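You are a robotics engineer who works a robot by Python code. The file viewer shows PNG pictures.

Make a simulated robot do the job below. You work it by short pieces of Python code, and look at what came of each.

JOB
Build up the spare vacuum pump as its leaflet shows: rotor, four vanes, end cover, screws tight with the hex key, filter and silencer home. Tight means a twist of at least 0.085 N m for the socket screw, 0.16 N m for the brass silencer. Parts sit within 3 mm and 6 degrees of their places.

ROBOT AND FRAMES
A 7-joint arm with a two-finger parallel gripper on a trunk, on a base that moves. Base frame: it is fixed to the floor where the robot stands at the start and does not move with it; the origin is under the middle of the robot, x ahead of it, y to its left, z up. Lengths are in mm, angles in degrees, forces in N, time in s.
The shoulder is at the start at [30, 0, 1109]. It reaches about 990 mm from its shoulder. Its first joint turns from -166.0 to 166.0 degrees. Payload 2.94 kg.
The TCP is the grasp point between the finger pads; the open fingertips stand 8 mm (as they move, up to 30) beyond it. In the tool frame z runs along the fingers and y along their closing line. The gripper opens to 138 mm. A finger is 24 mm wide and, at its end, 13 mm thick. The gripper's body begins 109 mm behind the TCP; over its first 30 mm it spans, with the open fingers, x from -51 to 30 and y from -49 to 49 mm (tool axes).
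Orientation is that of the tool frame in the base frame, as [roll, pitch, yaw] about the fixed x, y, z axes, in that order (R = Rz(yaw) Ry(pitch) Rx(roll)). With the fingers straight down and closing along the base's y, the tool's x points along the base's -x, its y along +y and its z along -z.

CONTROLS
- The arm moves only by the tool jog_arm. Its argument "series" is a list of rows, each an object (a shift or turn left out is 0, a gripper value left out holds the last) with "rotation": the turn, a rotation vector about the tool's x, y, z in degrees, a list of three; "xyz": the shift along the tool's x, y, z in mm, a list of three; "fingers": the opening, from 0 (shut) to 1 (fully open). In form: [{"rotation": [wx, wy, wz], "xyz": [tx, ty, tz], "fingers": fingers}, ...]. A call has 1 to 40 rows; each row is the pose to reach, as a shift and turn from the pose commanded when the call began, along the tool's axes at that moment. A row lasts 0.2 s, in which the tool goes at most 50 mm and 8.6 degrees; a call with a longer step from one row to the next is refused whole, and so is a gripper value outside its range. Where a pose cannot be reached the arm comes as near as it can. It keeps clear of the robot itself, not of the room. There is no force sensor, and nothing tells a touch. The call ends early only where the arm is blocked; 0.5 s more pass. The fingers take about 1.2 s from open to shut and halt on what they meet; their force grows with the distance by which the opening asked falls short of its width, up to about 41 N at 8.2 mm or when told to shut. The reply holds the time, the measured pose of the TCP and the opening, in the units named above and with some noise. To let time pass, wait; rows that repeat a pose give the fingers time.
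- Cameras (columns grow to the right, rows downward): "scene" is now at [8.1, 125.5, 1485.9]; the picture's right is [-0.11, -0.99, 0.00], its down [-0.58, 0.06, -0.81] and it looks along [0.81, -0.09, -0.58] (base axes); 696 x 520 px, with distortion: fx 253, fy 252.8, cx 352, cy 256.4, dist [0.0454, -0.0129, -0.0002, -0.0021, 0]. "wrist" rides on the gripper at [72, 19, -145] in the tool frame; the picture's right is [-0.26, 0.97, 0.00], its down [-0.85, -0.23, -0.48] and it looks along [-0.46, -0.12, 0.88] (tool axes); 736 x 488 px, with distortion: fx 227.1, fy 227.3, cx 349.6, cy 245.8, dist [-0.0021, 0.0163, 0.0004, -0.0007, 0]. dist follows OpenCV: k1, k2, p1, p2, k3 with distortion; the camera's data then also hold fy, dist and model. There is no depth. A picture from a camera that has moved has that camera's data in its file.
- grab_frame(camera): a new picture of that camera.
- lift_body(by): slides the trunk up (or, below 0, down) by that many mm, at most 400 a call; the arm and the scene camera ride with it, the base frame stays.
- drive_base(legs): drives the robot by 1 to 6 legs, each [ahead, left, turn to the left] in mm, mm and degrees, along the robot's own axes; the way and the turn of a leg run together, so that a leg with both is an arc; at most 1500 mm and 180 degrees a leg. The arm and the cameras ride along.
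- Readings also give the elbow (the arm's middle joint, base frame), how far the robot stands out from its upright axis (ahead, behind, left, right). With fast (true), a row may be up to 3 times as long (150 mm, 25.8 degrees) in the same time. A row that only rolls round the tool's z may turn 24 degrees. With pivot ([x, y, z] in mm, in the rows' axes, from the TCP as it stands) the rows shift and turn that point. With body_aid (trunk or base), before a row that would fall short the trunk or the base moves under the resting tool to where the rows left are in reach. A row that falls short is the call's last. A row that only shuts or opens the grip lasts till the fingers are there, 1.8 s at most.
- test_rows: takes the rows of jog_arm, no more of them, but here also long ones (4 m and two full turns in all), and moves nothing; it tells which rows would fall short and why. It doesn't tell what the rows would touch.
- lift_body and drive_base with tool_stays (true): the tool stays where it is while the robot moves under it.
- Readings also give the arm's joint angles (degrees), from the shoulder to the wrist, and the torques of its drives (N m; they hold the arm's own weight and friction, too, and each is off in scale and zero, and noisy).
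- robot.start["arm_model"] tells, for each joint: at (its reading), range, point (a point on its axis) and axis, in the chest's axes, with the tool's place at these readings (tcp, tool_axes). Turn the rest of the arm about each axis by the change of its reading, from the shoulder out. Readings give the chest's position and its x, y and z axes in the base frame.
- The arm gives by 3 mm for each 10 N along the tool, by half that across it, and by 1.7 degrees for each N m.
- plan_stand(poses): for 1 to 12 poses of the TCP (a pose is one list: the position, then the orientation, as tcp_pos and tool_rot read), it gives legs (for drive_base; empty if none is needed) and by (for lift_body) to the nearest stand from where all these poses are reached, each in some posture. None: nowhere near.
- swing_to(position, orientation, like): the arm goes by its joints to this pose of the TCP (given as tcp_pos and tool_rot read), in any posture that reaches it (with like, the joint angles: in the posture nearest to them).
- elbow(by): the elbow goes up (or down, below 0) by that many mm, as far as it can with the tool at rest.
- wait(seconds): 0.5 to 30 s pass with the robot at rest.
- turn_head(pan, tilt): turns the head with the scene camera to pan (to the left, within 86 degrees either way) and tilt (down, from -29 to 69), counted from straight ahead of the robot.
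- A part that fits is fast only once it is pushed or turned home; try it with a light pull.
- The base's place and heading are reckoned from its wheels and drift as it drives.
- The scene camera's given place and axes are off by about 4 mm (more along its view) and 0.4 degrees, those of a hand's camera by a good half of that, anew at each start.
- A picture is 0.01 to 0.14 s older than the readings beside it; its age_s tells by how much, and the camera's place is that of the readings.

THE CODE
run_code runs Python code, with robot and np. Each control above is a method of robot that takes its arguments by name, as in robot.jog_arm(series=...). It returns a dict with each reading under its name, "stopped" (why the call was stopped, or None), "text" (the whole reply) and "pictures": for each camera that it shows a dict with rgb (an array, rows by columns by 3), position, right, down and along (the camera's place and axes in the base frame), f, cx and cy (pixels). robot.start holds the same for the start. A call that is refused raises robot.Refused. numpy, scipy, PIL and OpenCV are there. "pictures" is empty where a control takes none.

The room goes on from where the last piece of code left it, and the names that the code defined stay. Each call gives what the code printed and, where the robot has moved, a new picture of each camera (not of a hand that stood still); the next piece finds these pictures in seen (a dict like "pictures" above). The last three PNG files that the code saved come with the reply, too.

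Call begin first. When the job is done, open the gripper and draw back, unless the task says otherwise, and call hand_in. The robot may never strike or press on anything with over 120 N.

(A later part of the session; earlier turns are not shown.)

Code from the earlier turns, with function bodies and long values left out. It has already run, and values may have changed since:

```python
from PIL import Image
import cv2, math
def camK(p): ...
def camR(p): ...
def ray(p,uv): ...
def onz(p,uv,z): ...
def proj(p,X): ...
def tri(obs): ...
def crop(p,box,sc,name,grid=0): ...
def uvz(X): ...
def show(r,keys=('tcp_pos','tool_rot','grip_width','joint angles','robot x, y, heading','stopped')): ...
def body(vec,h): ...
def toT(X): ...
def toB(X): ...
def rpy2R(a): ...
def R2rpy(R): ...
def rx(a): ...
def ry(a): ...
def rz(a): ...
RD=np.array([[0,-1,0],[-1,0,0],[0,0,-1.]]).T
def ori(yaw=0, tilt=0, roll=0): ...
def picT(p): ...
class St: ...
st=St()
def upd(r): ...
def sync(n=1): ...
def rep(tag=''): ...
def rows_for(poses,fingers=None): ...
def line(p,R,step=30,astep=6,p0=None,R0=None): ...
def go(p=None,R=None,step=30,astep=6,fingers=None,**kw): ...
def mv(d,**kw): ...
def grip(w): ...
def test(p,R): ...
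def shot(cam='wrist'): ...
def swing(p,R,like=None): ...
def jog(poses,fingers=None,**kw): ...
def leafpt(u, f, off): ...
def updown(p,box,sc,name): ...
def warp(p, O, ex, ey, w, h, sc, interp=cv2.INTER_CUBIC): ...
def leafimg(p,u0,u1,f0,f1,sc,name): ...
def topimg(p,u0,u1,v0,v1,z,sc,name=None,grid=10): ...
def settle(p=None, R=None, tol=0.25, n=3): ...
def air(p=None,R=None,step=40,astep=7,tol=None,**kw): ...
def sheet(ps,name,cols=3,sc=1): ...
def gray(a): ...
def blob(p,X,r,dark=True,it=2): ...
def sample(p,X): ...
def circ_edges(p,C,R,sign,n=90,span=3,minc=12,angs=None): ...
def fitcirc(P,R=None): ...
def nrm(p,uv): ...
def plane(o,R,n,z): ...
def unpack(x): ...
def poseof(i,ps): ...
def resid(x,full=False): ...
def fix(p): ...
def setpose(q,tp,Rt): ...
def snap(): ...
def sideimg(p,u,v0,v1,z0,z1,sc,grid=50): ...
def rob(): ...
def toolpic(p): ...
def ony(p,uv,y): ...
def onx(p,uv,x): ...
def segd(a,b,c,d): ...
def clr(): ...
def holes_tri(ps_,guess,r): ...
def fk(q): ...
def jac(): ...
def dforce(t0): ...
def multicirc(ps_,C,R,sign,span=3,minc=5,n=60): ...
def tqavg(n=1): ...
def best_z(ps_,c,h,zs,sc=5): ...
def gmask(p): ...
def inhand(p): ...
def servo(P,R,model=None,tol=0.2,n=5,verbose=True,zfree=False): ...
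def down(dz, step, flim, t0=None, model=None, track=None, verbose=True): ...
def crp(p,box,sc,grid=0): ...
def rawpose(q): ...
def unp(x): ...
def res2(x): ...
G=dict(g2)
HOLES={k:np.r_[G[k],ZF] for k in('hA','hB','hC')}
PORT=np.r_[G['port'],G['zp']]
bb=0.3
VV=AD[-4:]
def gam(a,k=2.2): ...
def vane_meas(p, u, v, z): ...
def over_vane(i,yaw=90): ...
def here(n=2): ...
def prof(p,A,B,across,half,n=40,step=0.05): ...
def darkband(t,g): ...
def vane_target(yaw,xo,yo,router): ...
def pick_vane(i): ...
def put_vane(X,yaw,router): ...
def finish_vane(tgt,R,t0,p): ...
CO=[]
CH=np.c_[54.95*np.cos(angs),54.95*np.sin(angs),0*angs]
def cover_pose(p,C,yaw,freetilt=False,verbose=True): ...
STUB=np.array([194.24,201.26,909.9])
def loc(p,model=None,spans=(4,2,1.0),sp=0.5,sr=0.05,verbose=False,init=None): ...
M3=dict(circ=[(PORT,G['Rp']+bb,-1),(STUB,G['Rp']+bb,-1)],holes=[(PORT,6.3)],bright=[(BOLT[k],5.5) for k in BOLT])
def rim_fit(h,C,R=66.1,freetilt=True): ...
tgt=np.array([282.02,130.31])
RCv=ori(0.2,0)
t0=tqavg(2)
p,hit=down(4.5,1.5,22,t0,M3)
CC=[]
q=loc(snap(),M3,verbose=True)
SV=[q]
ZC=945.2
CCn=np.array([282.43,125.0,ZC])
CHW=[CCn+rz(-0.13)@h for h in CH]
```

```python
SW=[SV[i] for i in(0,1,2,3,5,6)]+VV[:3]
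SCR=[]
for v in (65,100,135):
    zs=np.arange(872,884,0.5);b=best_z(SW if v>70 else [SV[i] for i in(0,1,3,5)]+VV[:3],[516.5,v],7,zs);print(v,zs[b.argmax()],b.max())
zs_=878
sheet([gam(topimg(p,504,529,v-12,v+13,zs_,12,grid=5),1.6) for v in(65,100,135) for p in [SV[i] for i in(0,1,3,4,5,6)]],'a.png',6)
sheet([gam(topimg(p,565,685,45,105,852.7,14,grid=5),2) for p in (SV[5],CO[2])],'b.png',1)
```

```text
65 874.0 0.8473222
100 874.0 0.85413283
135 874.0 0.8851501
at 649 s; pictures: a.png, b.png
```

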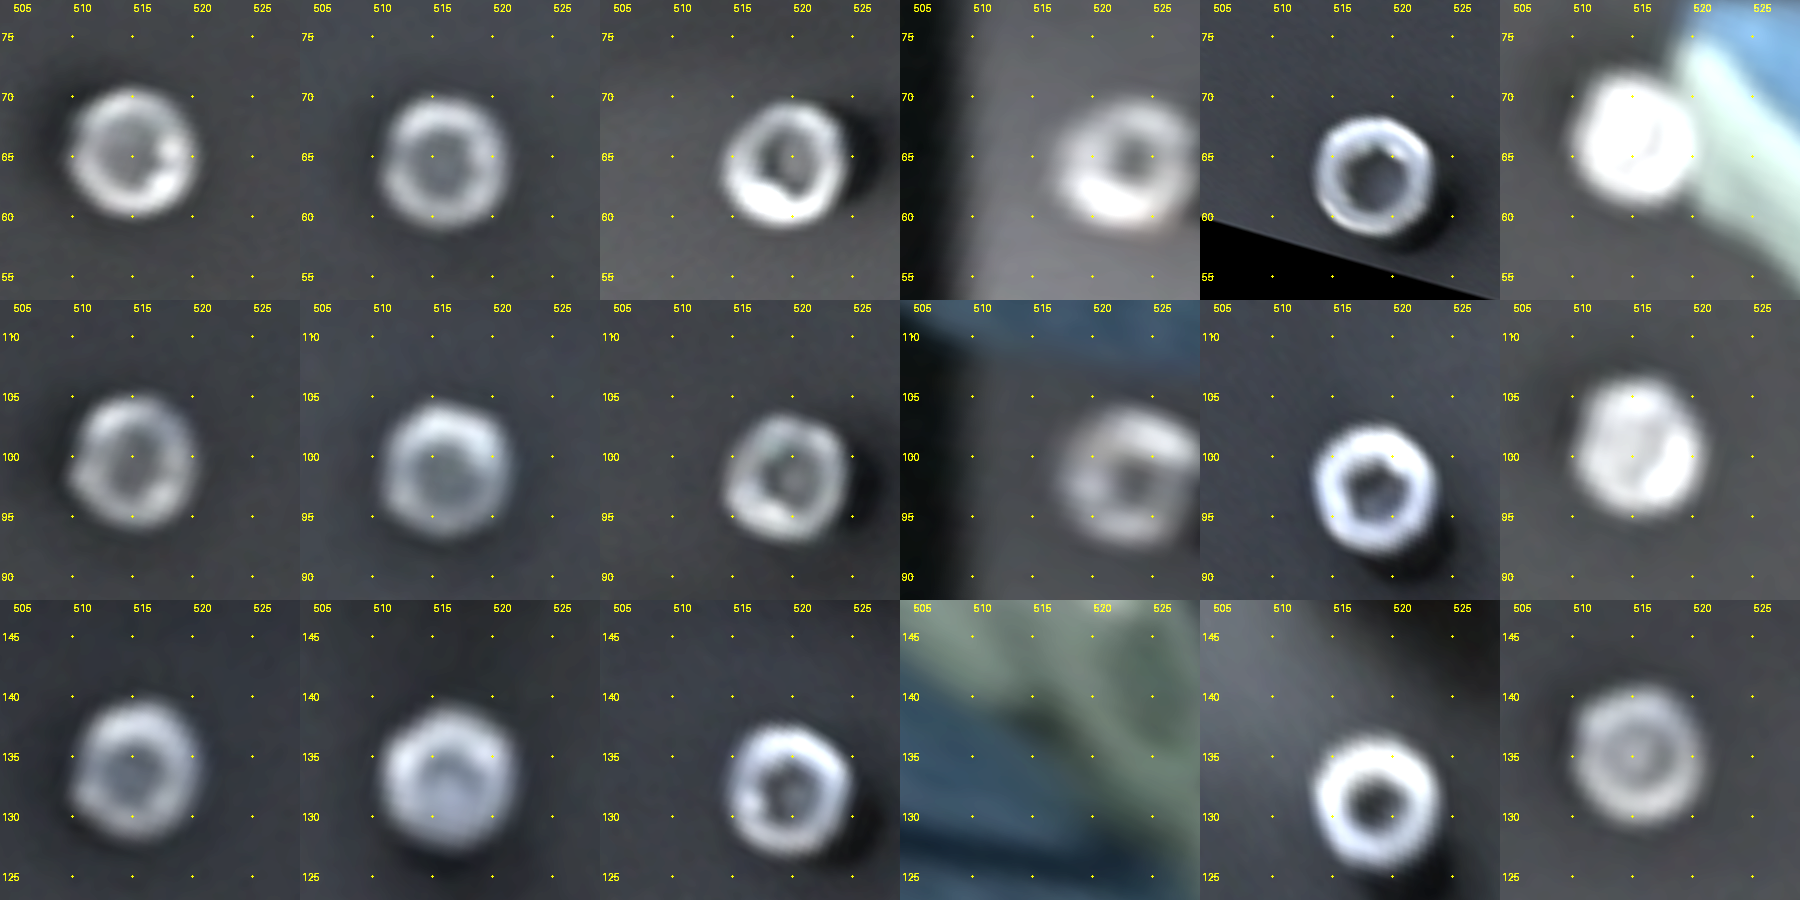

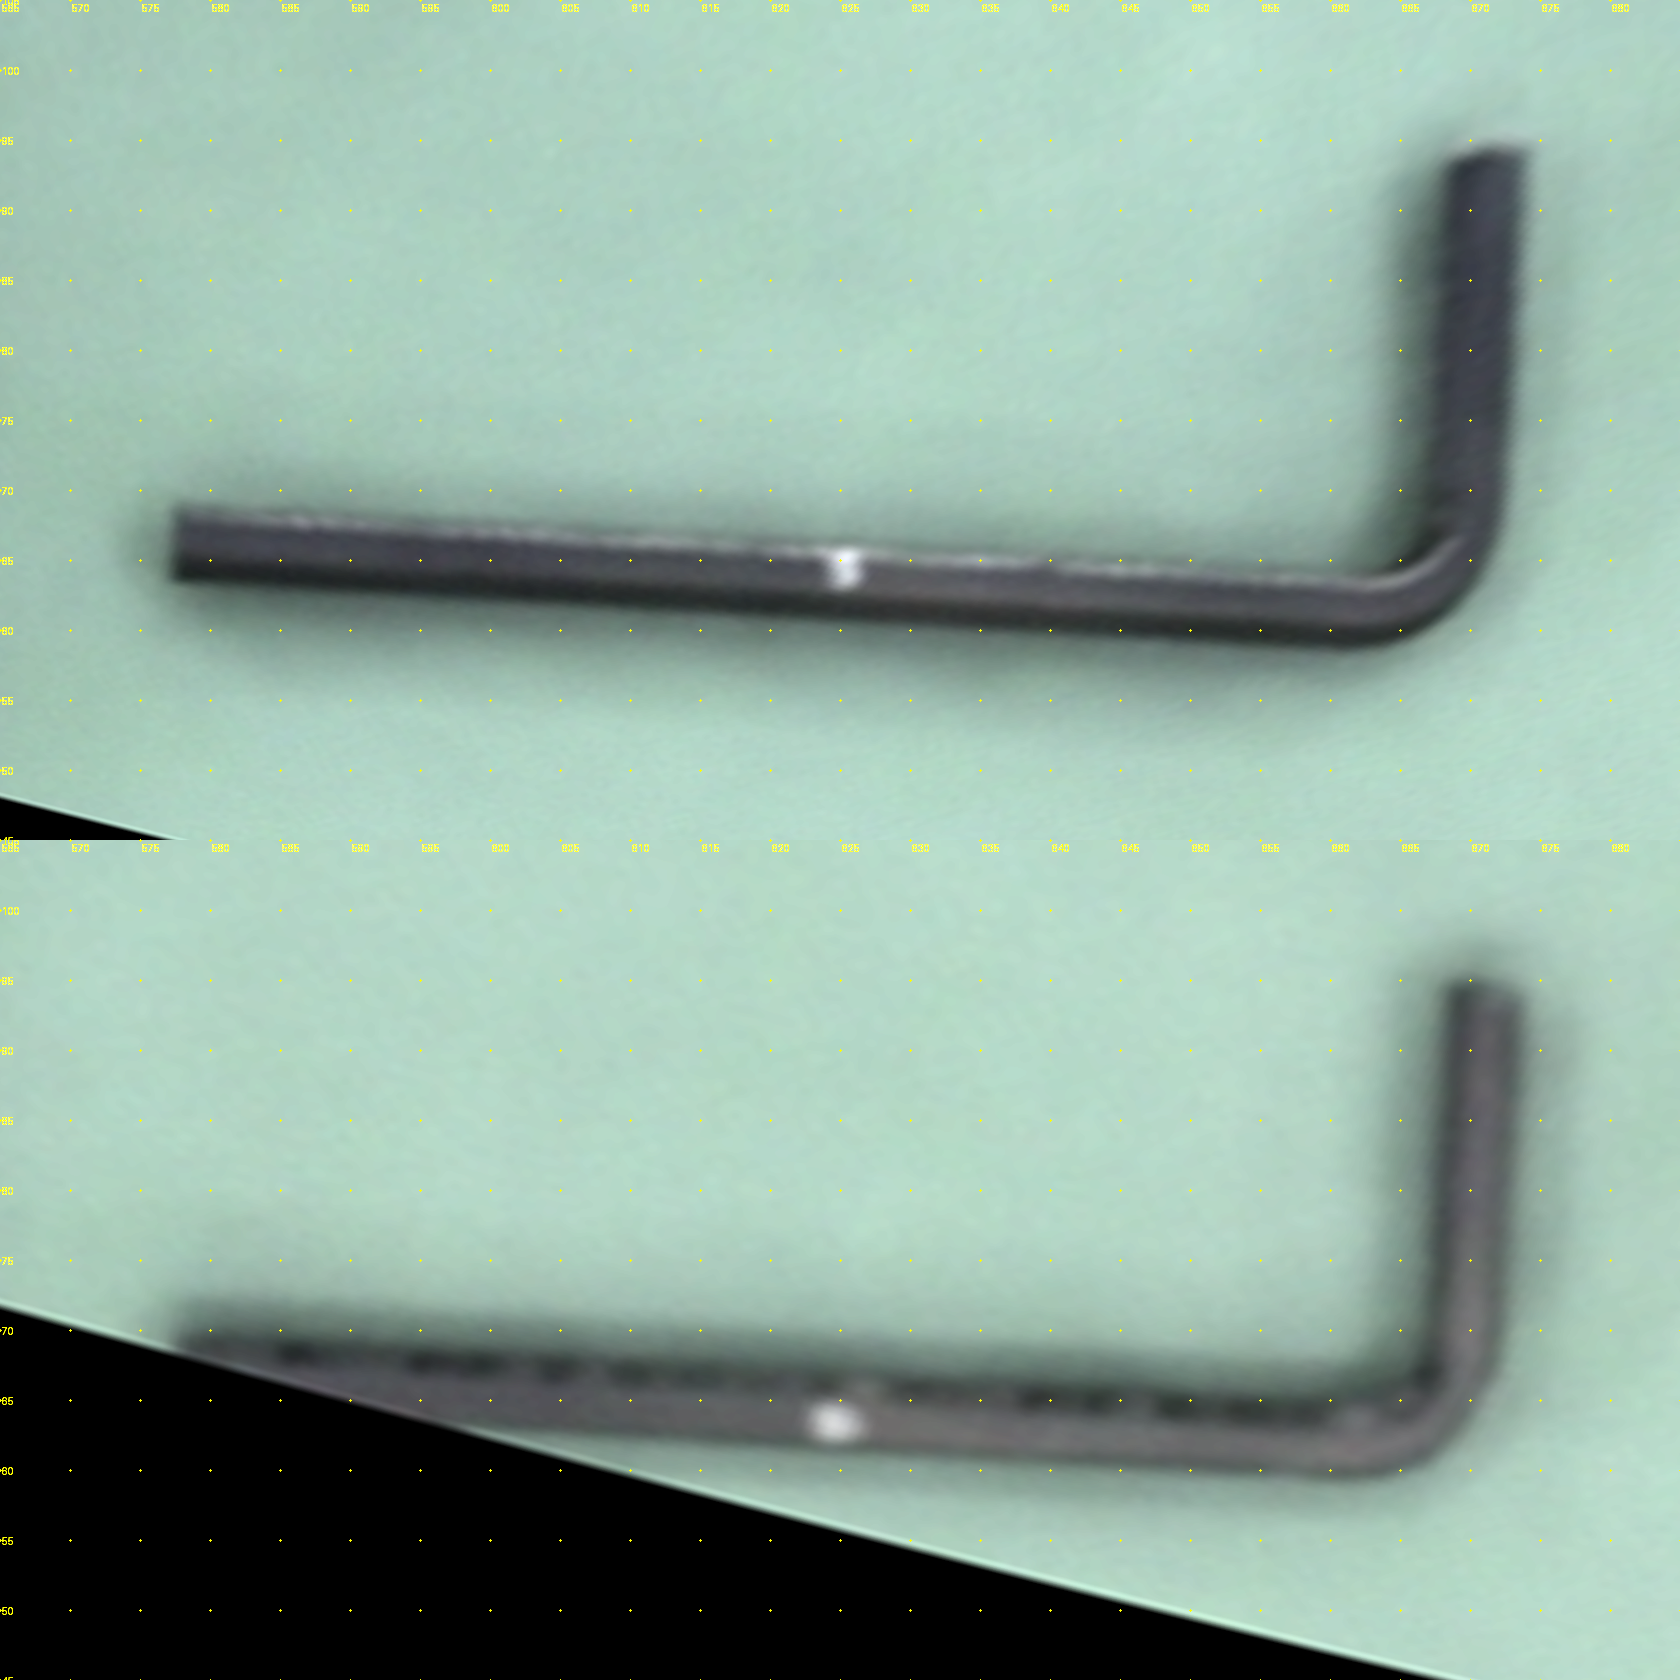

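```python
ZS=874.0
def head(p,X,R=5.0,sg=-1):
    X=np.array(X,float)
    for sp in (2.5,1.2):
        e=circ_edges(p,X,R,sg,span=sp,minc=6,n=48);c,m=fitcirc(e,R);X=np.r_[c[:2],X[2]]
    return X,len(e),m
SCR=[]
for v in (65.5,100,134.5):
    hs=np.array([head(p,[516.3,v,ZS],5.2)[0] for p in [SV[i] for i in(0,1,3,5)]+VV[:3]]);print(hs.mean(0),hs.std(0));SCR.append(hs.mean(0))
def over_screw(i):
    air([SCR[i][0],SCR[i][1],max(st.p[2],980)],ori(0,0));grip(22)
    air([SCR[i][0],SCR[i][1],925],ori(0,0),step=20)
    p=snap();X,n,m=head(p,SCR[i],5.2);print('head',X,n,m,p['tp'])
    assert np.linalg.norm(X-SCR[i])<2 and n>15
    mv(np.r_[X[:2],906]-p['tp'],step=6)
    for k in range(3):
        p=snap();X,n,m=head(p,SCR[i],5.2);e=X[:2]-p['tp'][:2];print('head',X,n,m,p['tp'],e)
        if np.linalg.norm(e)<0.6: break
        mv([e[0],e[1],0])
    return p
p=over_screw(0)
t0=tqavg(2)
p,hit=down(p['tp'][2]-893,1.3,2.5,t0,False)
Image.fromarray(gam(crp(p,(310,180,390,260),10,10),1.5)).save('a.png')
```

```text
[516.53  64.73 874.  ] [0.18 0.39 0.  ]
[516.62  99.67 874.  ] [0.19 0.44 0.  ]
[516.78 134.67 874.  ] [0.17 0.44 0.  ]
head [516.85  65.29 874.  ] 48 0.12068893873541153 [516.69  66.55 924.34]
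head [516.75  65.09 874.  ] 48 0.10470839009026145 [516.54  64.7  905.17] [0.2  0.39]
  cmd z 905.4 tp [515.82  64.37 905.46] F [ 0.68  0.57 -1.71]  w 21.8
  cmd z 904.1 tp [516.68  64.52 902.95] F [-0.09  0.6  -1.86]  w 21.8
  cmd z 902.8 tp [516.    63.87 901.76] F [ 0.65  0.45 -1.33]  w 21.8
  cmd z 901.5 tp [516.5   64.1  900.16] F [ 0.15 -0.26 -0.18]  w 21.8
  cmd z 900.2 tp [515.54  63.61 899.04] F [ 0.1   0.04 -1.11]  w 21.5
  cmd z 898.9 tp [516.61  64.7  897.64] F [-0.17  0.31 -0.83]  w 21.2
  cmd z 897.6 tp [516.39  64.8  896.78] F [-0.2   0.18  0.98]  w 21.2
  cmd z 896.3 tp [516.42  64.72 896.76] F [-1.35  0.96  6.59]  w 21.2
at 665 s; pictures: scene, wrist, a.png
```

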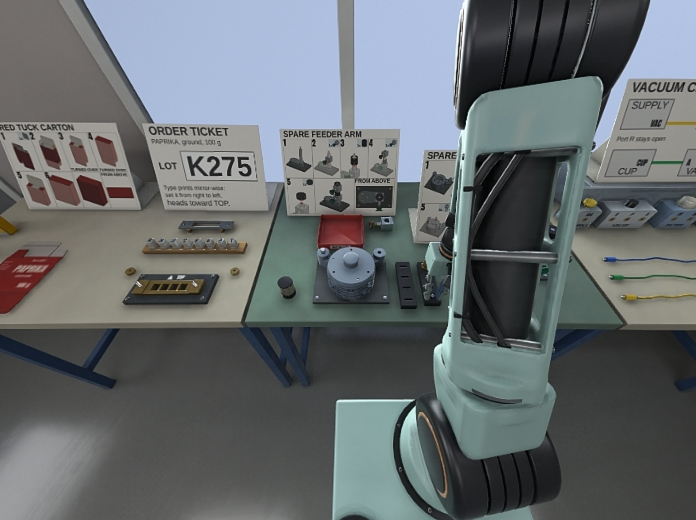

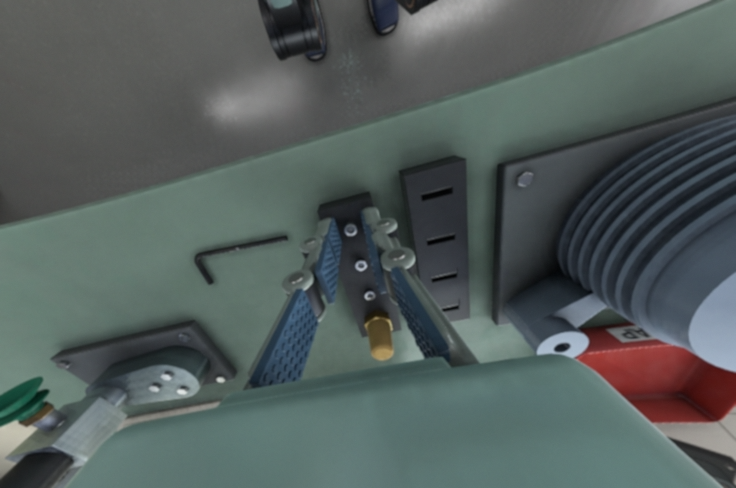

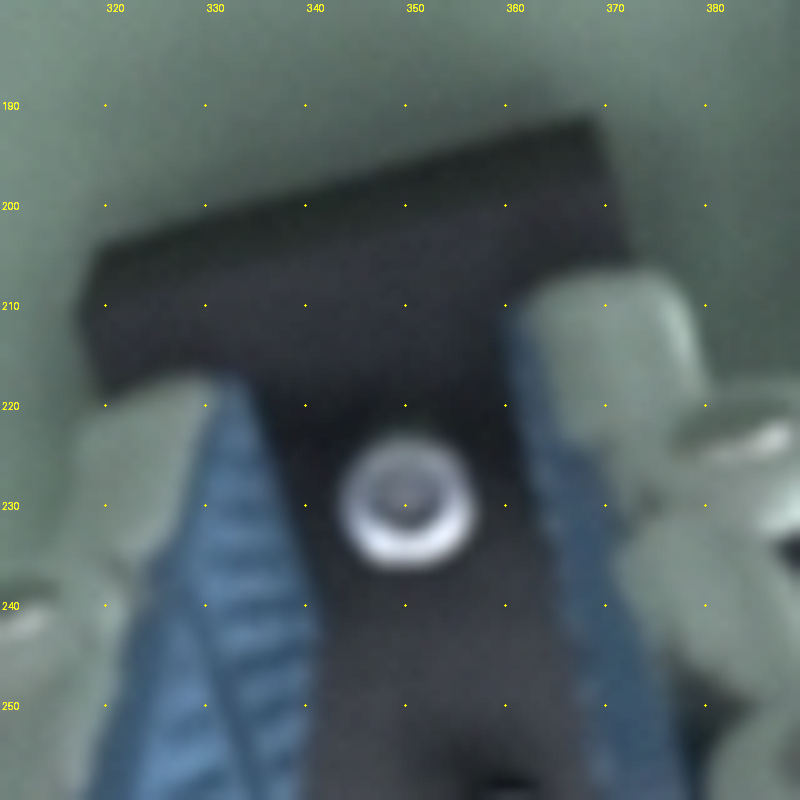

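```python
mv([0,0,2.2]);p=snap();print(p['tp'],dforce(t0))
def grab_screw(i):
    pre=snap();X0,n,m=head(pre,SCR[i],5.2);print('rel before',X0-pre['tp'])
    grip(0);p=snap();print('w',st.w,p['tp'],dforce(t0))
    mv([0,0,22],step=4);print(dforce(t0),st.w);mv([0,0,90],step=25)
    return X0-pre['tp']
rel=grab_screw(0)
air([300,100,1012],ori(0,0));p=snap()
air([345,100,1012],ori(0,0));p2=snap()
S=picT(robot.grab_frame(camera='scene')['pictures']['scene'])
sheet([gam(crp(x,(325,190,375,250),14,10),1.3) for x in(p,p2)],'a.png',2)
```

```text
[516.8   62.96 896.69] [0.14 1.71 0.97]
rel before [  0.27   2.04 -22.69]
w 8.3 [516.75  62.29 896.59] [ 0.05  0.39 -1.19]
[-0.3  -1.31  2.94] 8.3
at 676 s; pictures: scene, wrist, a.png
```

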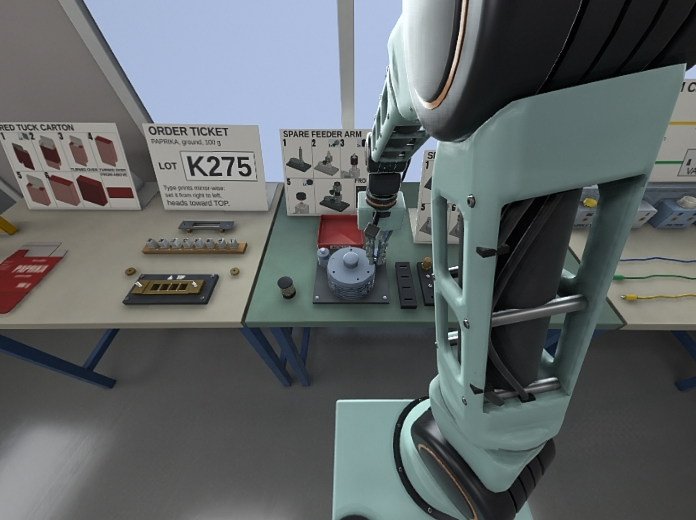

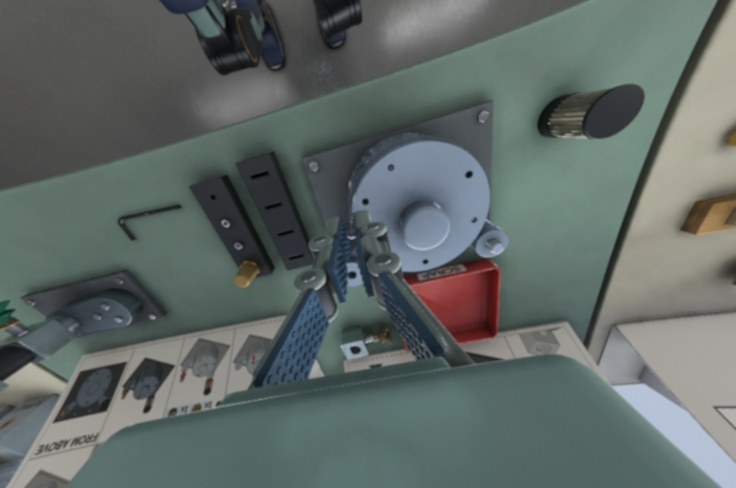

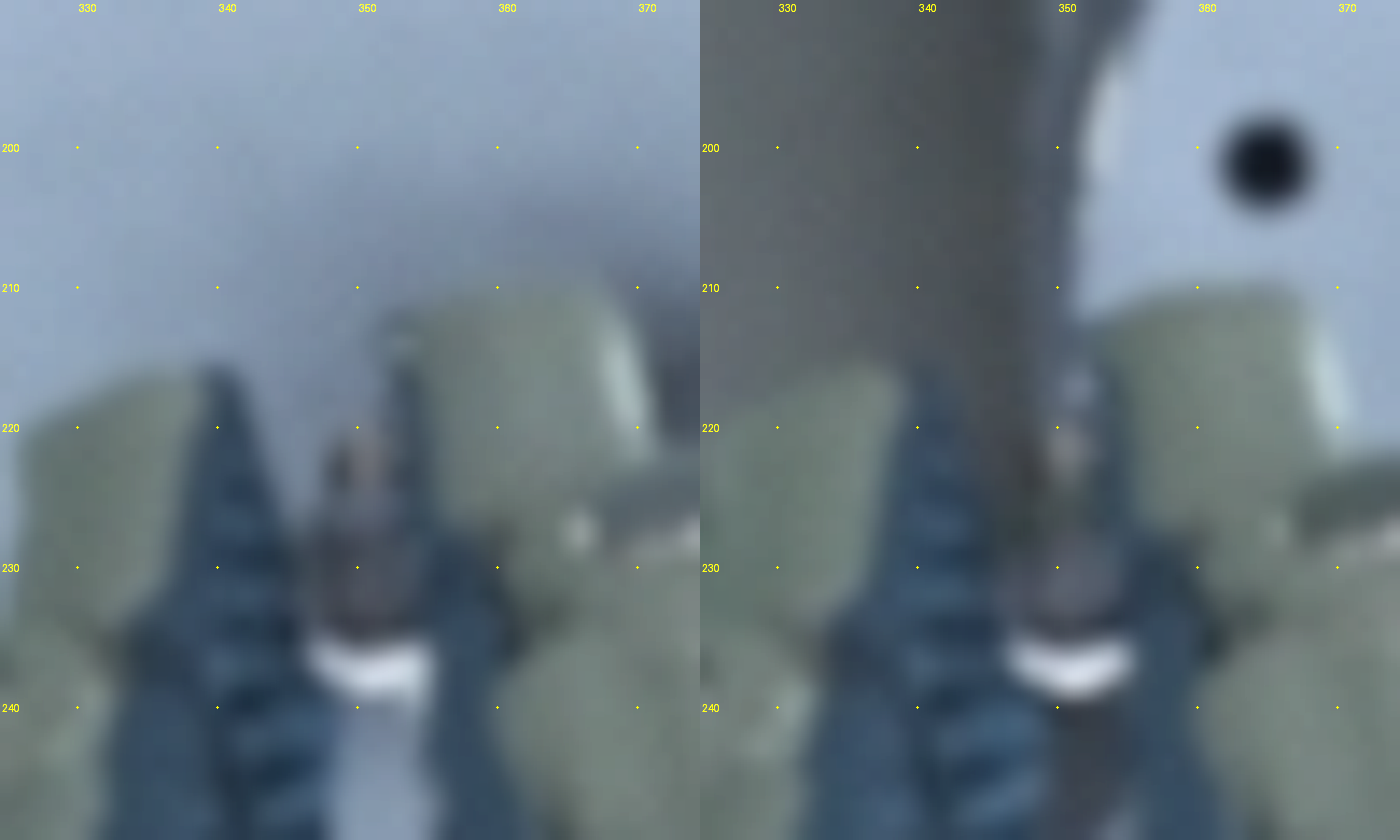

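```python
h=inhand(p2);print(onz(h,(351.3,239.3),-22.7))
for z in (-40,-42,-44,-46): print(z,onz(h,(350.2,220.2),z))
sheet([gam(topimg(inhand(x),-10,10,-8,12,-22.7,35,grid=2),1.3) for x in (p,p2)],'a.png',2)
```

```text
[  1.66   9.02 -22.7 ]
-40 [ -0.08  -0.49 -40.  ]
-42 [  0.11   0.28 -42.  ]
-44 [  0.31   1.06 -44.  ]
-46 [  0.51   1.84 -46.  ]
at 676 s; pictures: a.png
```

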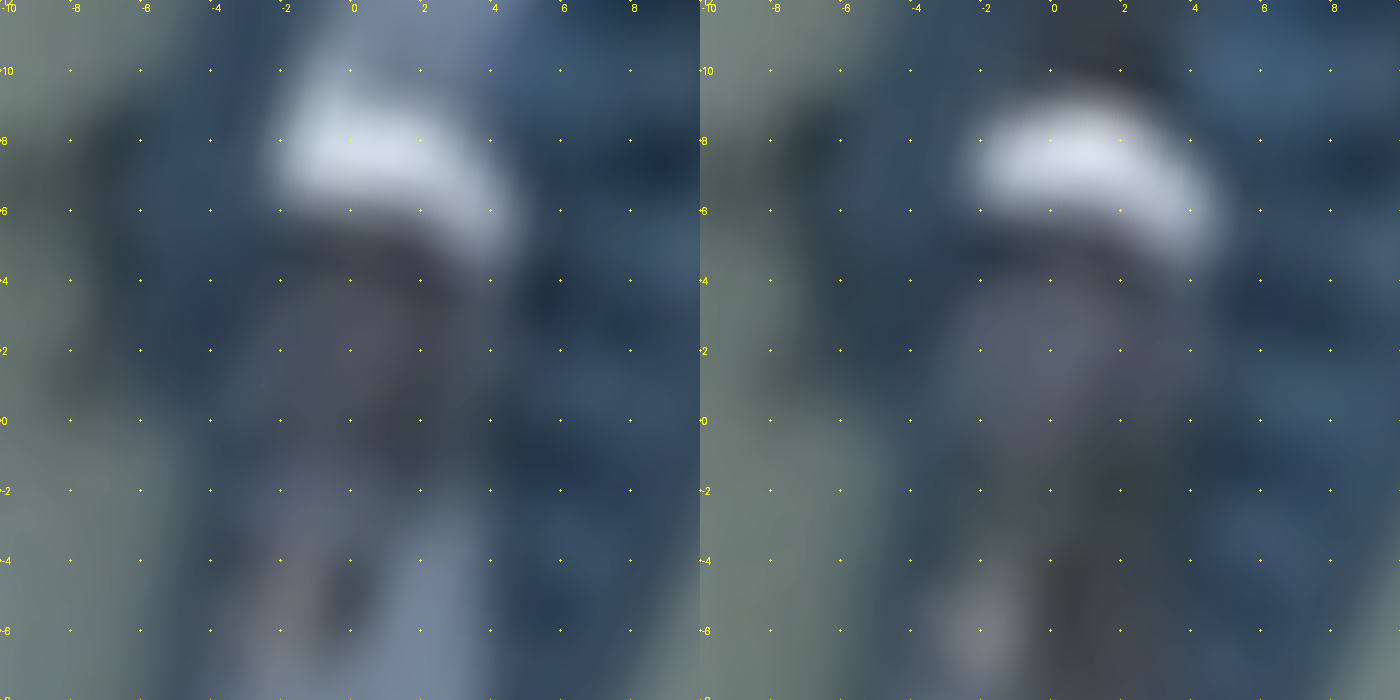

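```python
def mkmodel(free):
    return dict(circ=[(CCn,66.15,-1),(PORT,G['Rp']+bb,-1),(STUB,G['Rp']+bb,-1)],holes=[(CHW[i],3.2) for i in free]+[(PORT,6.3)],bright=[])
M4=mkmodel([0,1,2])
def tcp_for(pt,yaw,off): return np.array(pt)[:2]-(rz(yaw)@np.r_[off[:2],0])[:2]
off=np.array([0.1,3.6]);hole=(CHW[2][:2]*0.7+HOLES['hC'][:2]*0.3)
Y0=150
air(np.r_[tcp_for(hole,75,off),1015],ori(75,0));tgt=tcp_for(hole,Y0,off);air(np.r_[tgt,1005],ori(Y0,0));rep()
go(np.r_[tgt,996],ori(Y0,0),step=5)
q=servo(np.r_[tgt,992],ori(Y0,0),M4,n=4,tol=0.3)
Image.fromarray(gam(crp(q,(325,190,375,250),14,10),1.3)).save('a.png')
t0=tqavg(2)
p,hit=down(7.5,1.25,2.5,t0,M4,track=tgt)
```

```text
cmd [ 331.73  100.59 1005.  ] meas-cmd [-0.69  0.04  0.8 ] rot [0.19 0.12 0.01] w 8.3 q [ -14.9   15.    -2.6  118.7    1.    46.1 -137.7] stop None
  servo e [-2.66  0.38 -5.08] er [-0.19 -0.05  0.28] (95, 110, 3, 0.108) dx [ 0.15 -0.73 -0.76]
  servo e [-0.12 -0.94  0.1 ] er [-0.13 -0.07  0.28] (95, 117, 3, 0.128) dx [ 0.4  -0.34 -0.95]
  servo e [ 0.91 -0.91  0.35] er [-0.17 -0.12 -0.21] (91, 115, 3, 0.116) dx [ 0.21 -0.54 -0.44]
  servo e [-0.69  0.72 -0.6 ] er [-0.14 -0.12 -0.24] (90, 113, 3, 0.113) dx [-0.03  0.61  0.13]
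  cmd z 990.1 tp [332.38  99.84 991.48] F [-0.49 -0.06  0.12] (90, 106, 3, 0.097) w 8.3
  cmd z 988.9 tp [332.33  99.87 989.88] F [-0.07  0.15 -0.53] (89, 105, 3, 0.097) w 8.3
  cmd z 987.6 tp [331.08 100.92 988.9 ] F [-0.81  0.39 -1.3 ] (89, 115, 3, 0.118) w 8.3
  cmd z 986.4 tp [333.09 100.83 988.17] F [-1.06  0.29  0.56] (93, 111, 3, 0.102) w 8.3
  cmd z 985.1 tp [330.89  99.77 986.87] F [-0.34  0.42 -0.58] (94, 112, 3, 0.103) w 8.3
  cmd z 983.9 tp [330.96 100.79 984.94] F [-0.06  0.78 -1.66] (95, 108, 3, 0.109) w 8.3
at 695 s; pictures: scene, wrist, a.png
```

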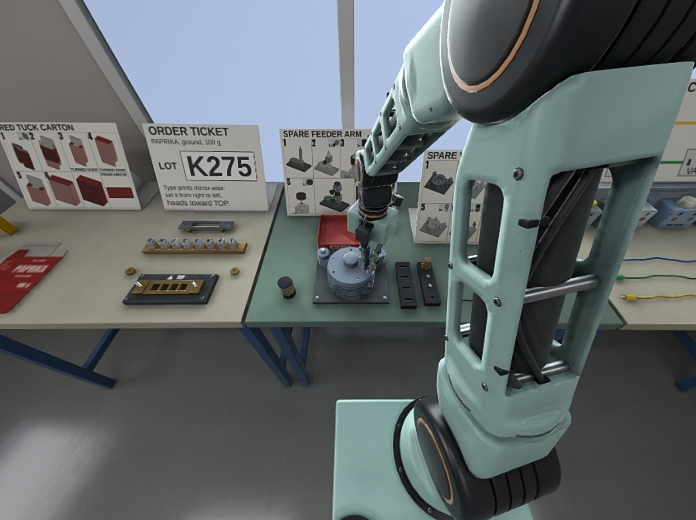

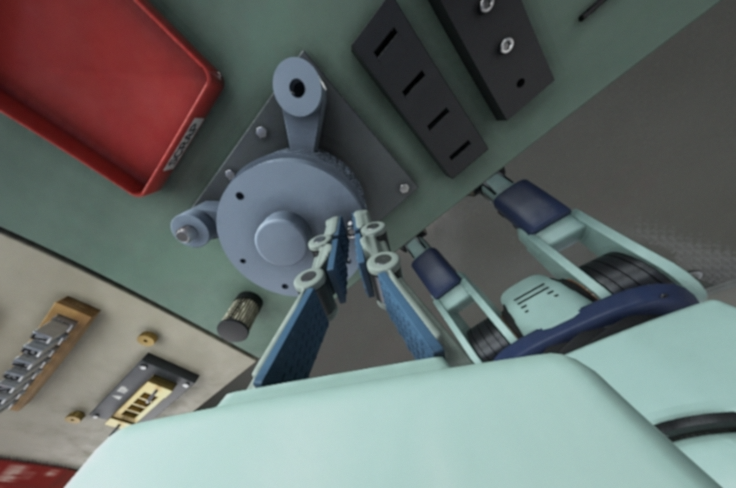

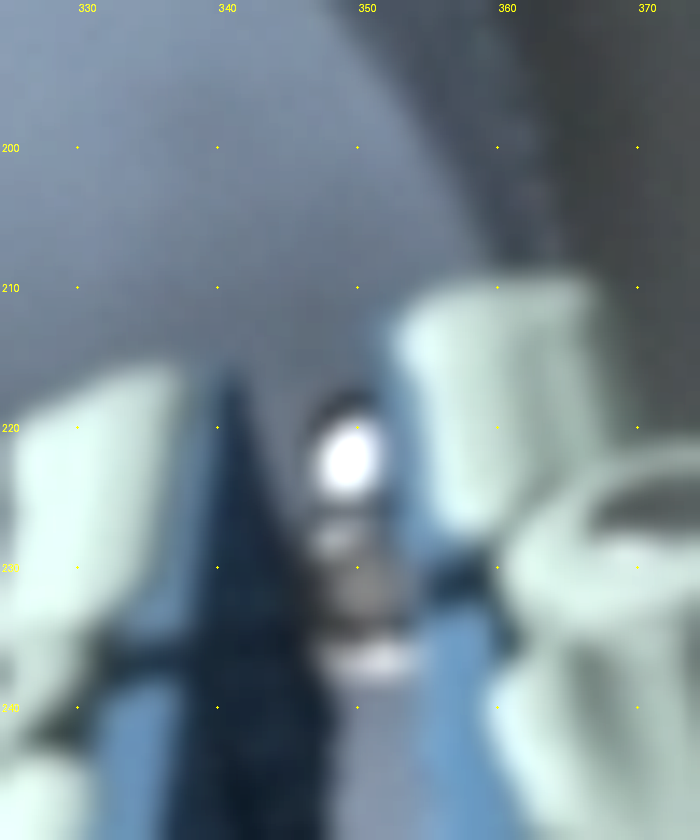

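```python
def down(dz,step,flim,t0=None,model=None,track=None,verbose=True,gain=0.35):
    t0=tqavg(2) if t0 is None else t0;done=0;cor=np.zeros(2)
    while done<dz-1e-6:
        s_=min(step,dz-done);mv([cor[0],cor[1],-s_],step=4);done+=s_;cor=np.zeros(2)
        p=snap();f=dforce(t0)
        if model is not False: p=loc(p,model,spans=(2,1.2,1))
        if verbose: print('  cmd z %.1f'%st.p[2],'tp',p['tp'],'F',f,p.get('fit',''),'w',st.w)
        if f[2]>flim: return p,True
        if track is not None and np.linalg.norm(f[:2])<2: cor=(np.array(track)-p['tp'][:2])*gain
    return p,False
M4=mkmodel([0,1])
p,hit=down(11,1.25,3,t0,M4,track=tgt)
Image.fromarray(gam(crp(p,(325,190,375,250),14,10),1.3)).save('a.png')
```

```text
cmd z 982.6 tp [332.09 100.64 982.77] F [-0.65  0.44 -0.56] (96, 114, 3, 0.105) w 8.3
  cmd z 981.4 tp [332.06 100.68 982.92] F [-0.07  0.35 -0.9 ] (99, 119, 3, 0.109) w 8.3
  cmd z 980.1 tp [332.14 100.6  980.82] F [-0.65  0.59 -1.77] (98, 115, 3, 0.118) w 8.3
  cmd z 978.9 tp [331.03  99.63 980.94] F [-0.62  0.31 -0.55] (98, 120, 3, 0.12) w 8.3
  cmd z 977.6 tp [331.41 100.36 978.49] F [-2.98 -0.68 -1.99] (99, 116, 3, 0.123) w 8.3
  cmd z 976.4 tp [331.46 100.27 978.53] F [-3.63 -0.66  0.3 ] (101, 117, 3, 0.098) w 8.3
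  cmd z 975.1 tp [331.43 100.28 978.49] F [-3.47 -1.13  2.92] (98, 115, 3, 0.104) w 8.3
  cmd z 973.9 tp [331.39 100.28 978.44] F [-1.3  -0.94  4.94] (96, 113, 3, 0.105) w 8.3
at 703 s; pictures: scene, wrist, a.png
```

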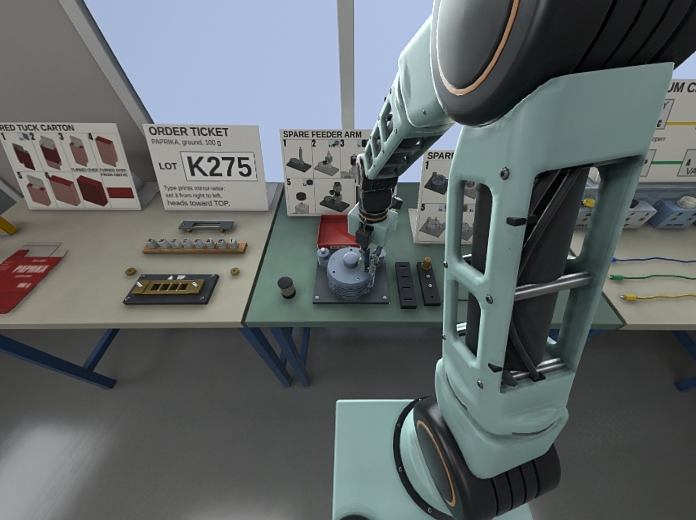

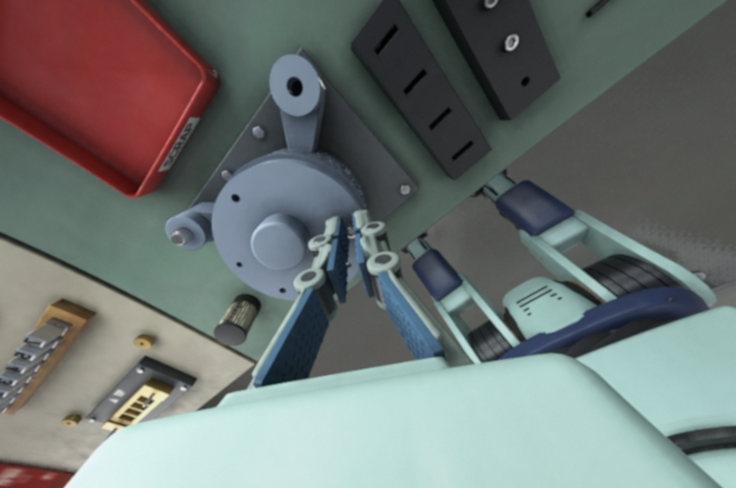

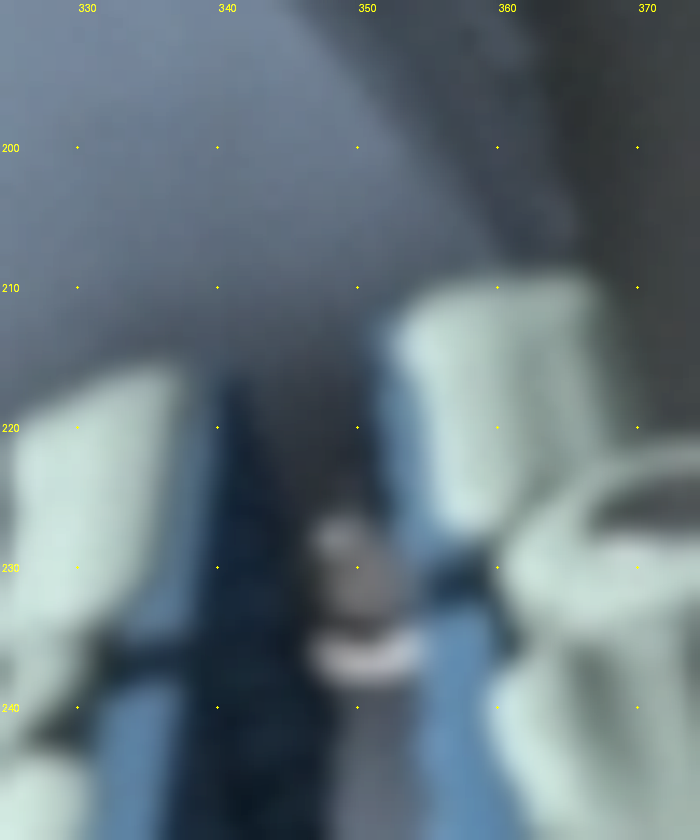

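```python
def yaw_of(R): return math.degrees(math.atan2(R[0,0],-R[1,0]))
def twist(deg,offt,dz=0,astep=8,dxy=(0,0)):
    # turn about the vertical through a point fixed in the tool (tool coordinates); deg<0 is clockwise from above
    c=st.p+st.R@np.array(offt,float);n=int(np.ceil(abs(deg)/astep));ps_=[]
    for k in range(1,n+1):
        Rz=rz(deg*k/n);ps_.append((c+Rz@(st.p-c)+np.array([dxy[0],dxy[1],dz])*k/n,Rz@st.R))
    return jog(ps_)
def h2t(offh,z=0): return RD.T@np.array([offh[0],offh[1],z])
offt=h2t(off)
def log(model,offt,t0):
    p=loc(snap(),model,spans=(2,1.2,1));a=p['tp']+p['tR']@offt
    print('yaw %.1f (cmd %.1f)'%(yaw_of(p['tR']),yaw_of(st.R)),'axis',a,'cmdz %.1f'%st.p[2],'t7 %.2f'%st.tq[6],'F',dforce(t0),'w',st.w,'q7',st.q[6]);return p
p=log(M4,offt,t0)
for i in range(6):
    twist(-48,offt,dz=-0.1);p=log(M4,offt,t0)
```

```text
yaw 150.3 (cmd 150.3) axis [329.55  97.2  978.48] cmdz 973.9 t7 0.16 F [-1.49 -1.41  5.51] w 8.3 q7 -138.9
yaw 102.1 (cmd 102.3) axis [329.47  97.48 978.56] cmdz 973.8 t7 0.15 F [-3.67 -1.4   5.13] w 8.3 q7 -95.0
yaw 54.1 (cmd 54.3) axis [329.33  97.82 978.2 ] cmdz 973.7 t7 0.14 F [-2.34 -1.3   6.33] w 8.3 q7 -51.9
yaw 5.9 (cmd 6.3) axis [329.66  97.9  978.28] cmdz 973.6 t7 0.12 F [-1.25 -0.61  7.08] w 8.3 q7 -6.7
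yaw -41.8 (cmd -41.7) axis [329.93  97.65 978.35] cmdz 973.5 t7 0.14 F [-2.32 -1.23  9.43] w 8.3 q7 35.3
yaw -90.0 (cmd -89.7) axis [329.92  97.53 978.27] cmdz 973.4 t7 0.13 F [-2.53 -3.91  6.34] w 8.3 q7 76.2
yaw -138.0 (cmd -137.7) axis [329.81  97.35 978.19] cmdz 973.3 t7 0.11 F [-5.72 -1.54  4.47] w 8.9 q7 115.4
at 715 s; pictures: scene, wrist
```

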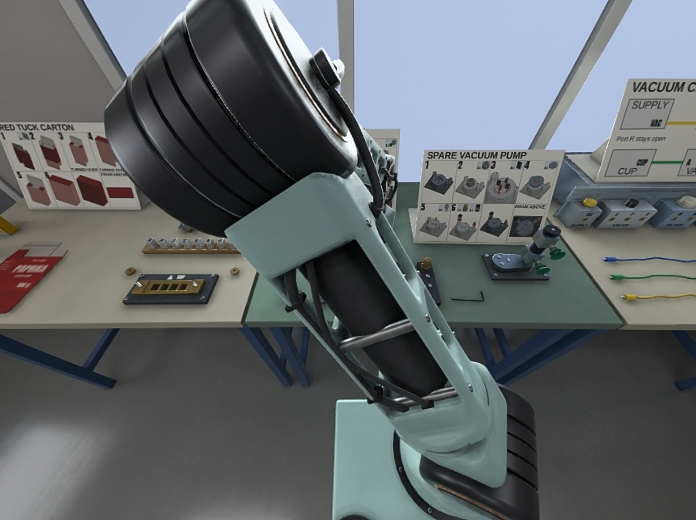

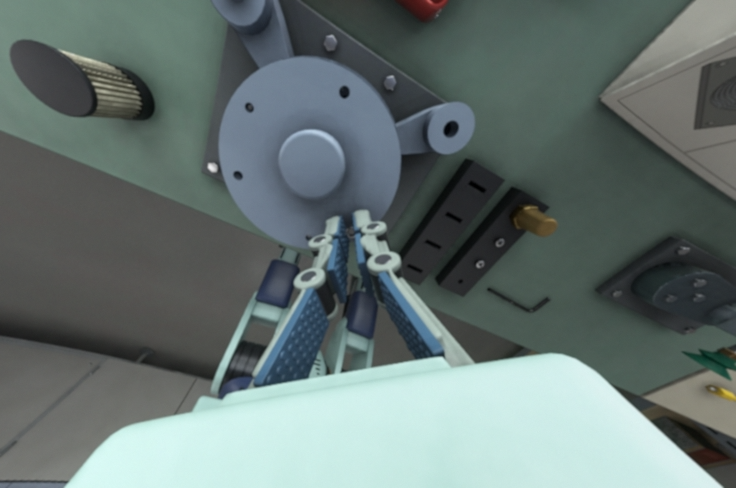

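```python
A1=p
for d in (2.5,1.5,1.2,1.2):
    mv([0,0,d]);p=log(M4,offt,t0)
sheet([gam(crp(x,(325,190,375,250),14,10),1.3) for x in(A1,p)],'a.png',2)
```

```text
yaw -138.0 (cmd -137.7) axis [329.81  97.34 978.21] cmdz 975.8 t7 0.12 F [-4.62 -0.21 -0.9 ] w 8.9 q7 115.4
yaw -138.0 (cmd -137.7) axis [329.79  97.35 978.21] cmdz 977.3 t7 0.10 F [-4.    0.53 -6.78] w 8.9 q7 115.5
yaw -138.0 (cmd -137.7) axis [329.75  97.37 978.25] cmdz 978.5 t7 0.14 F [ -3.66   0.16 -10.05] w 8.9 q7 115.4
yaw -138.0 (cmd -137.7) axis [329.77  97.28 978.29] cmdz 979.7 t7 0.07 F [ -3.48   2.77 -12.87] w 8.9 q7 115.5
at 719 s; pictures: scene, wrist, a.png
```

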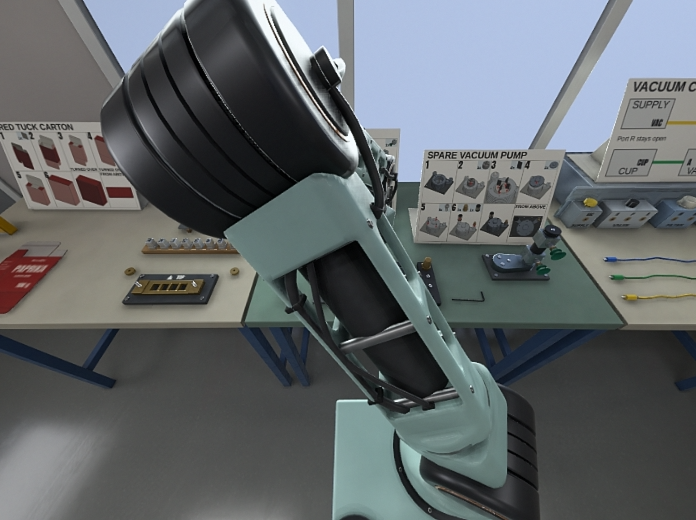

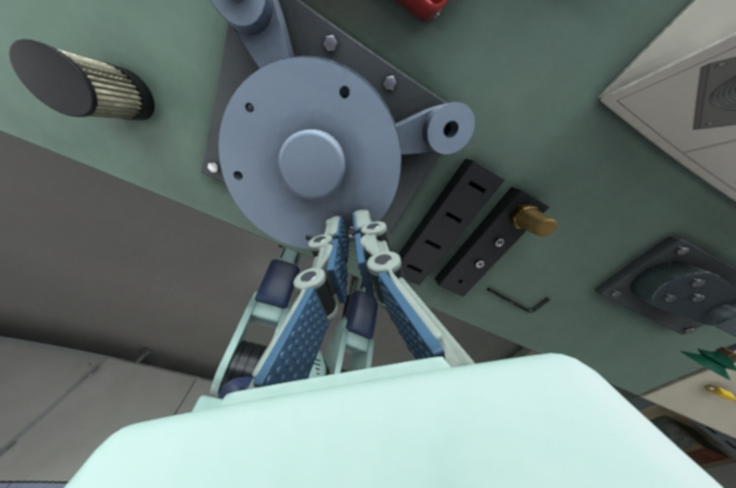

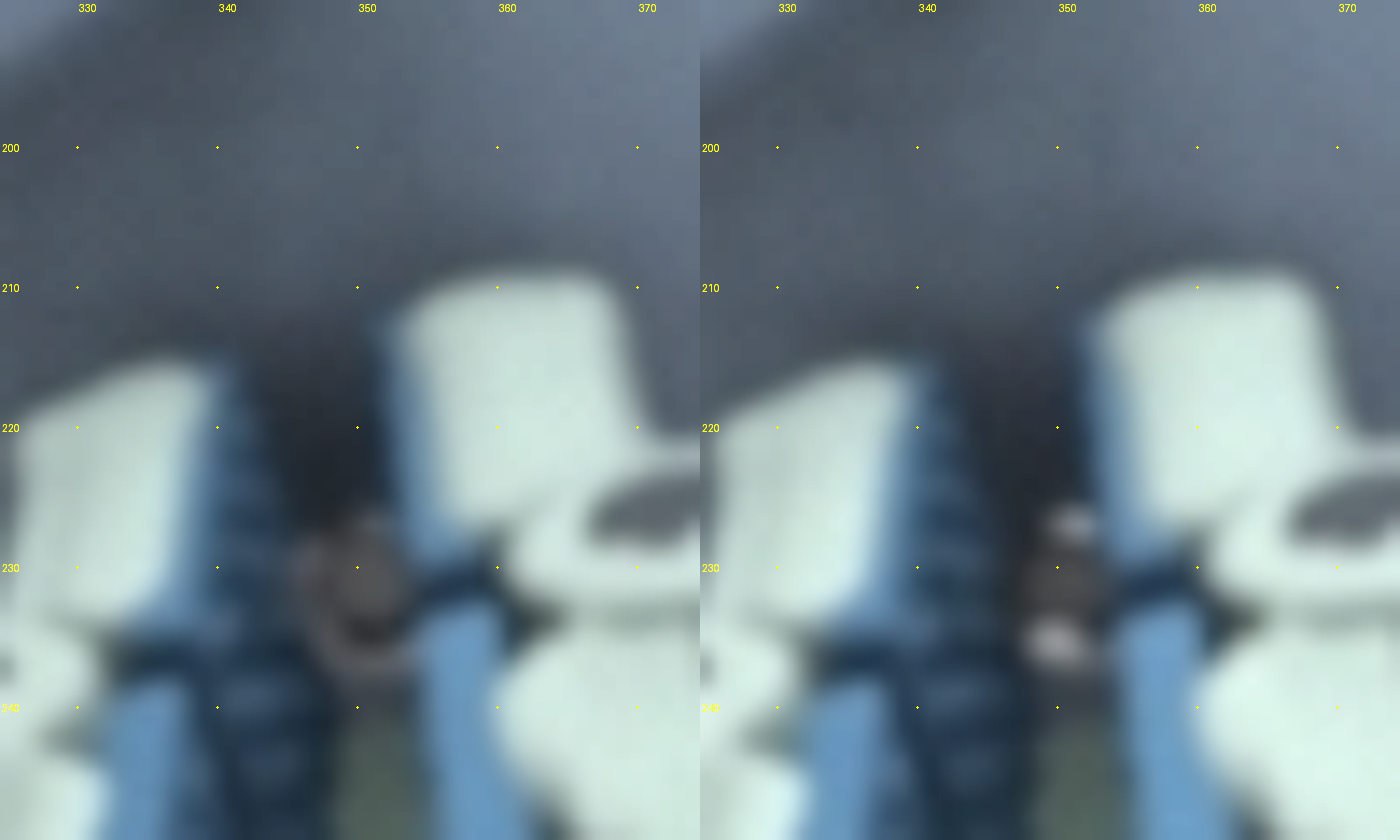

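```python
mv([0,0,-3.5]);grip(18)
def headz(p,xy,zs=np.arange(949,958,0.1)):
    # height at which the head's top circle lies on the hole's axis
    z=953.
    for k in range(3):
        X,n,m=head(p,np.r_[xy,z],5.15);d=p['position']-X;hd=d[:2]
        z=z+np.dot(np.array(xy)-X[:2],hd)/np.dot(hd,hd)*d[2]
    return z,X[:2]-xy,n,m
hole=HOLES['hC'][:2]
q=loc(snap(),M4);print(q['tp'],headz(q,hole))
d0=st.p-q['tp'];go(np.r_[hole,977.5]+d0)
twist(290,[0,0,0]);q=loc(snap(),M4);print(q['tp'],headz(q,hole),st.q)
Image.fromarray(gam(topimg(q,hole[0]-12,hole[0]+12,hole[1]-12,hole[1]+12,955.5,30,grid=2),1.3)).save('a.png')
```

```text
[326.75  98.77 978.73] (np.float64(954.3540807432564), array([-0.01, -0.01]), 48, np.float64(0.19024366619911426))
[330.38  98.19 977.2 ] (np.float64(954.5083669054573), array([-0.13,  0.12]), 48, np.float64(0.19090010426100612)) [ -14.7   18.3   -1.9  120.     0.9   41.9 -138.9]
at 729 s; pictures: scene, wrist, a.png
```

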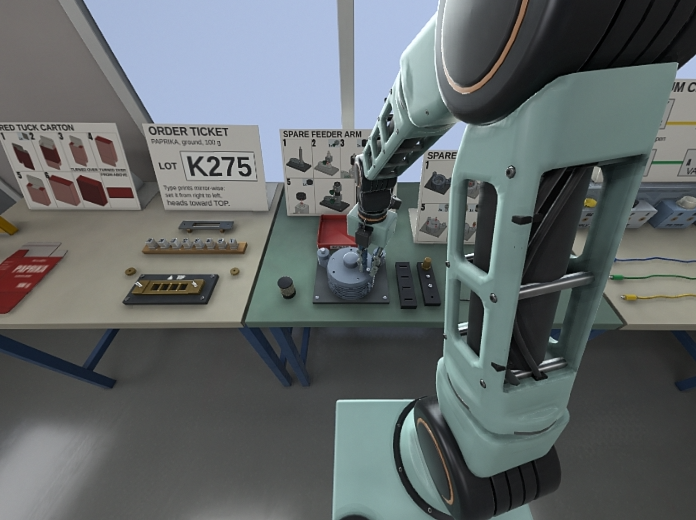

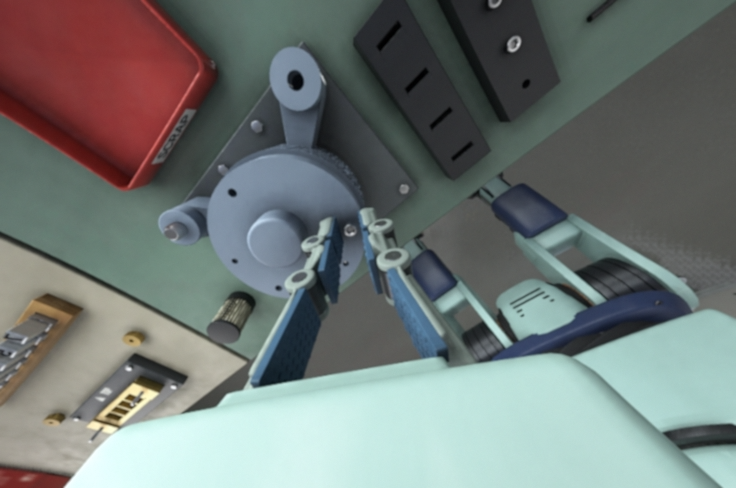

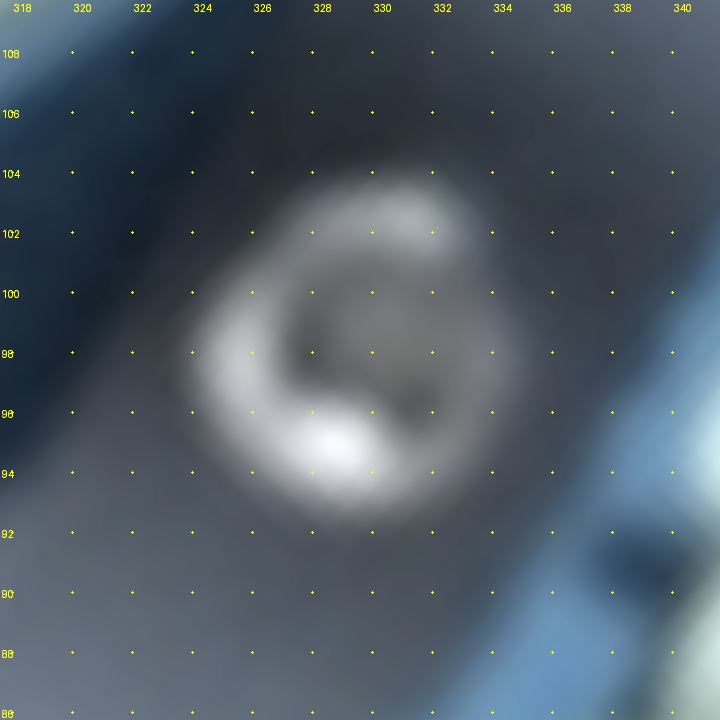

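```python
def finger_stroke(hole,model,deg=300,zt=977.0,wopen=18,back=True,seg=100,tlim=0.07):
    q=loc(snap(),model);e=np.r_[hole,zt]-q['tp']
    if np.linalg.norm(e[:2])>0.7 or abs(e[2])>0.8: mv(e*0.8);q=loc(snap(),model)
    t0=tqavg(2);grip(0);q=loc(snap(),model,spans=(2,1.2,1));offt=q['tR'].T@np.r_[hole-q['tp'][:2],0];offt[1]=0
    print(' gripped',q['tp'],'w',st.w,'off',offt,'F',dforce(t0))
    done=0
    while done<deg:
        s_=min(seg,deg-done);twist(-s_,offt,dz=-s_/360);done+=s_;p=log(model,offt,t0)
        if abs(st.tq[6]-t0[6])>tlim: print('  torque rises');break
    grip(wopen);q=loc(snap(),model);z1=headz(q,hole)
    if back:
        twist(done,[0,0,0],dz=done/360);q=loc(snap(),model);z2=headz(q,hole);print(' head z',z1,z2)
        return (z1[0]+z2[0])/2
    print(' head z',z1);return z1[0]
z=finger_stroke(hole,M4)
```

```text
gripped [329.68  97.92 977.03] w 8.7 off [-0.17  0.    0.  ] F [ 1.22 -1.25 -0.03]
yaw 52.0 (cmd 52.3) axis [329.53  97.69 976.71] cmdz 974.5 t7 0.04 F [-1.66 -3.07  1.19] w 8.7 q7 -49.2
yaw -48.2 (cmd -47.7) axis [329.54  97.72 976.74] cmdz 974.2 t7 0.07 F [ 0.24 -4.08  5.51] w 8.7 q7 40.5
yaw -148.2 (cmd -147.7) axis [329.71  97.87 976.66] cmdz 973.9 t7 0.13 F [-4.68 -4.81  1.91] w 8.7 q7 123.6
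 head z (np.float64(953.0665103805405), array([0.27, 0.08]), 48, np.float64(0.19424953770046338)) (np.float64(953.598334413533), array([-0.25,  0.23]), 48, np.float64(0.1126935389715773))
at 753 s; pictures: scene, wrist
```

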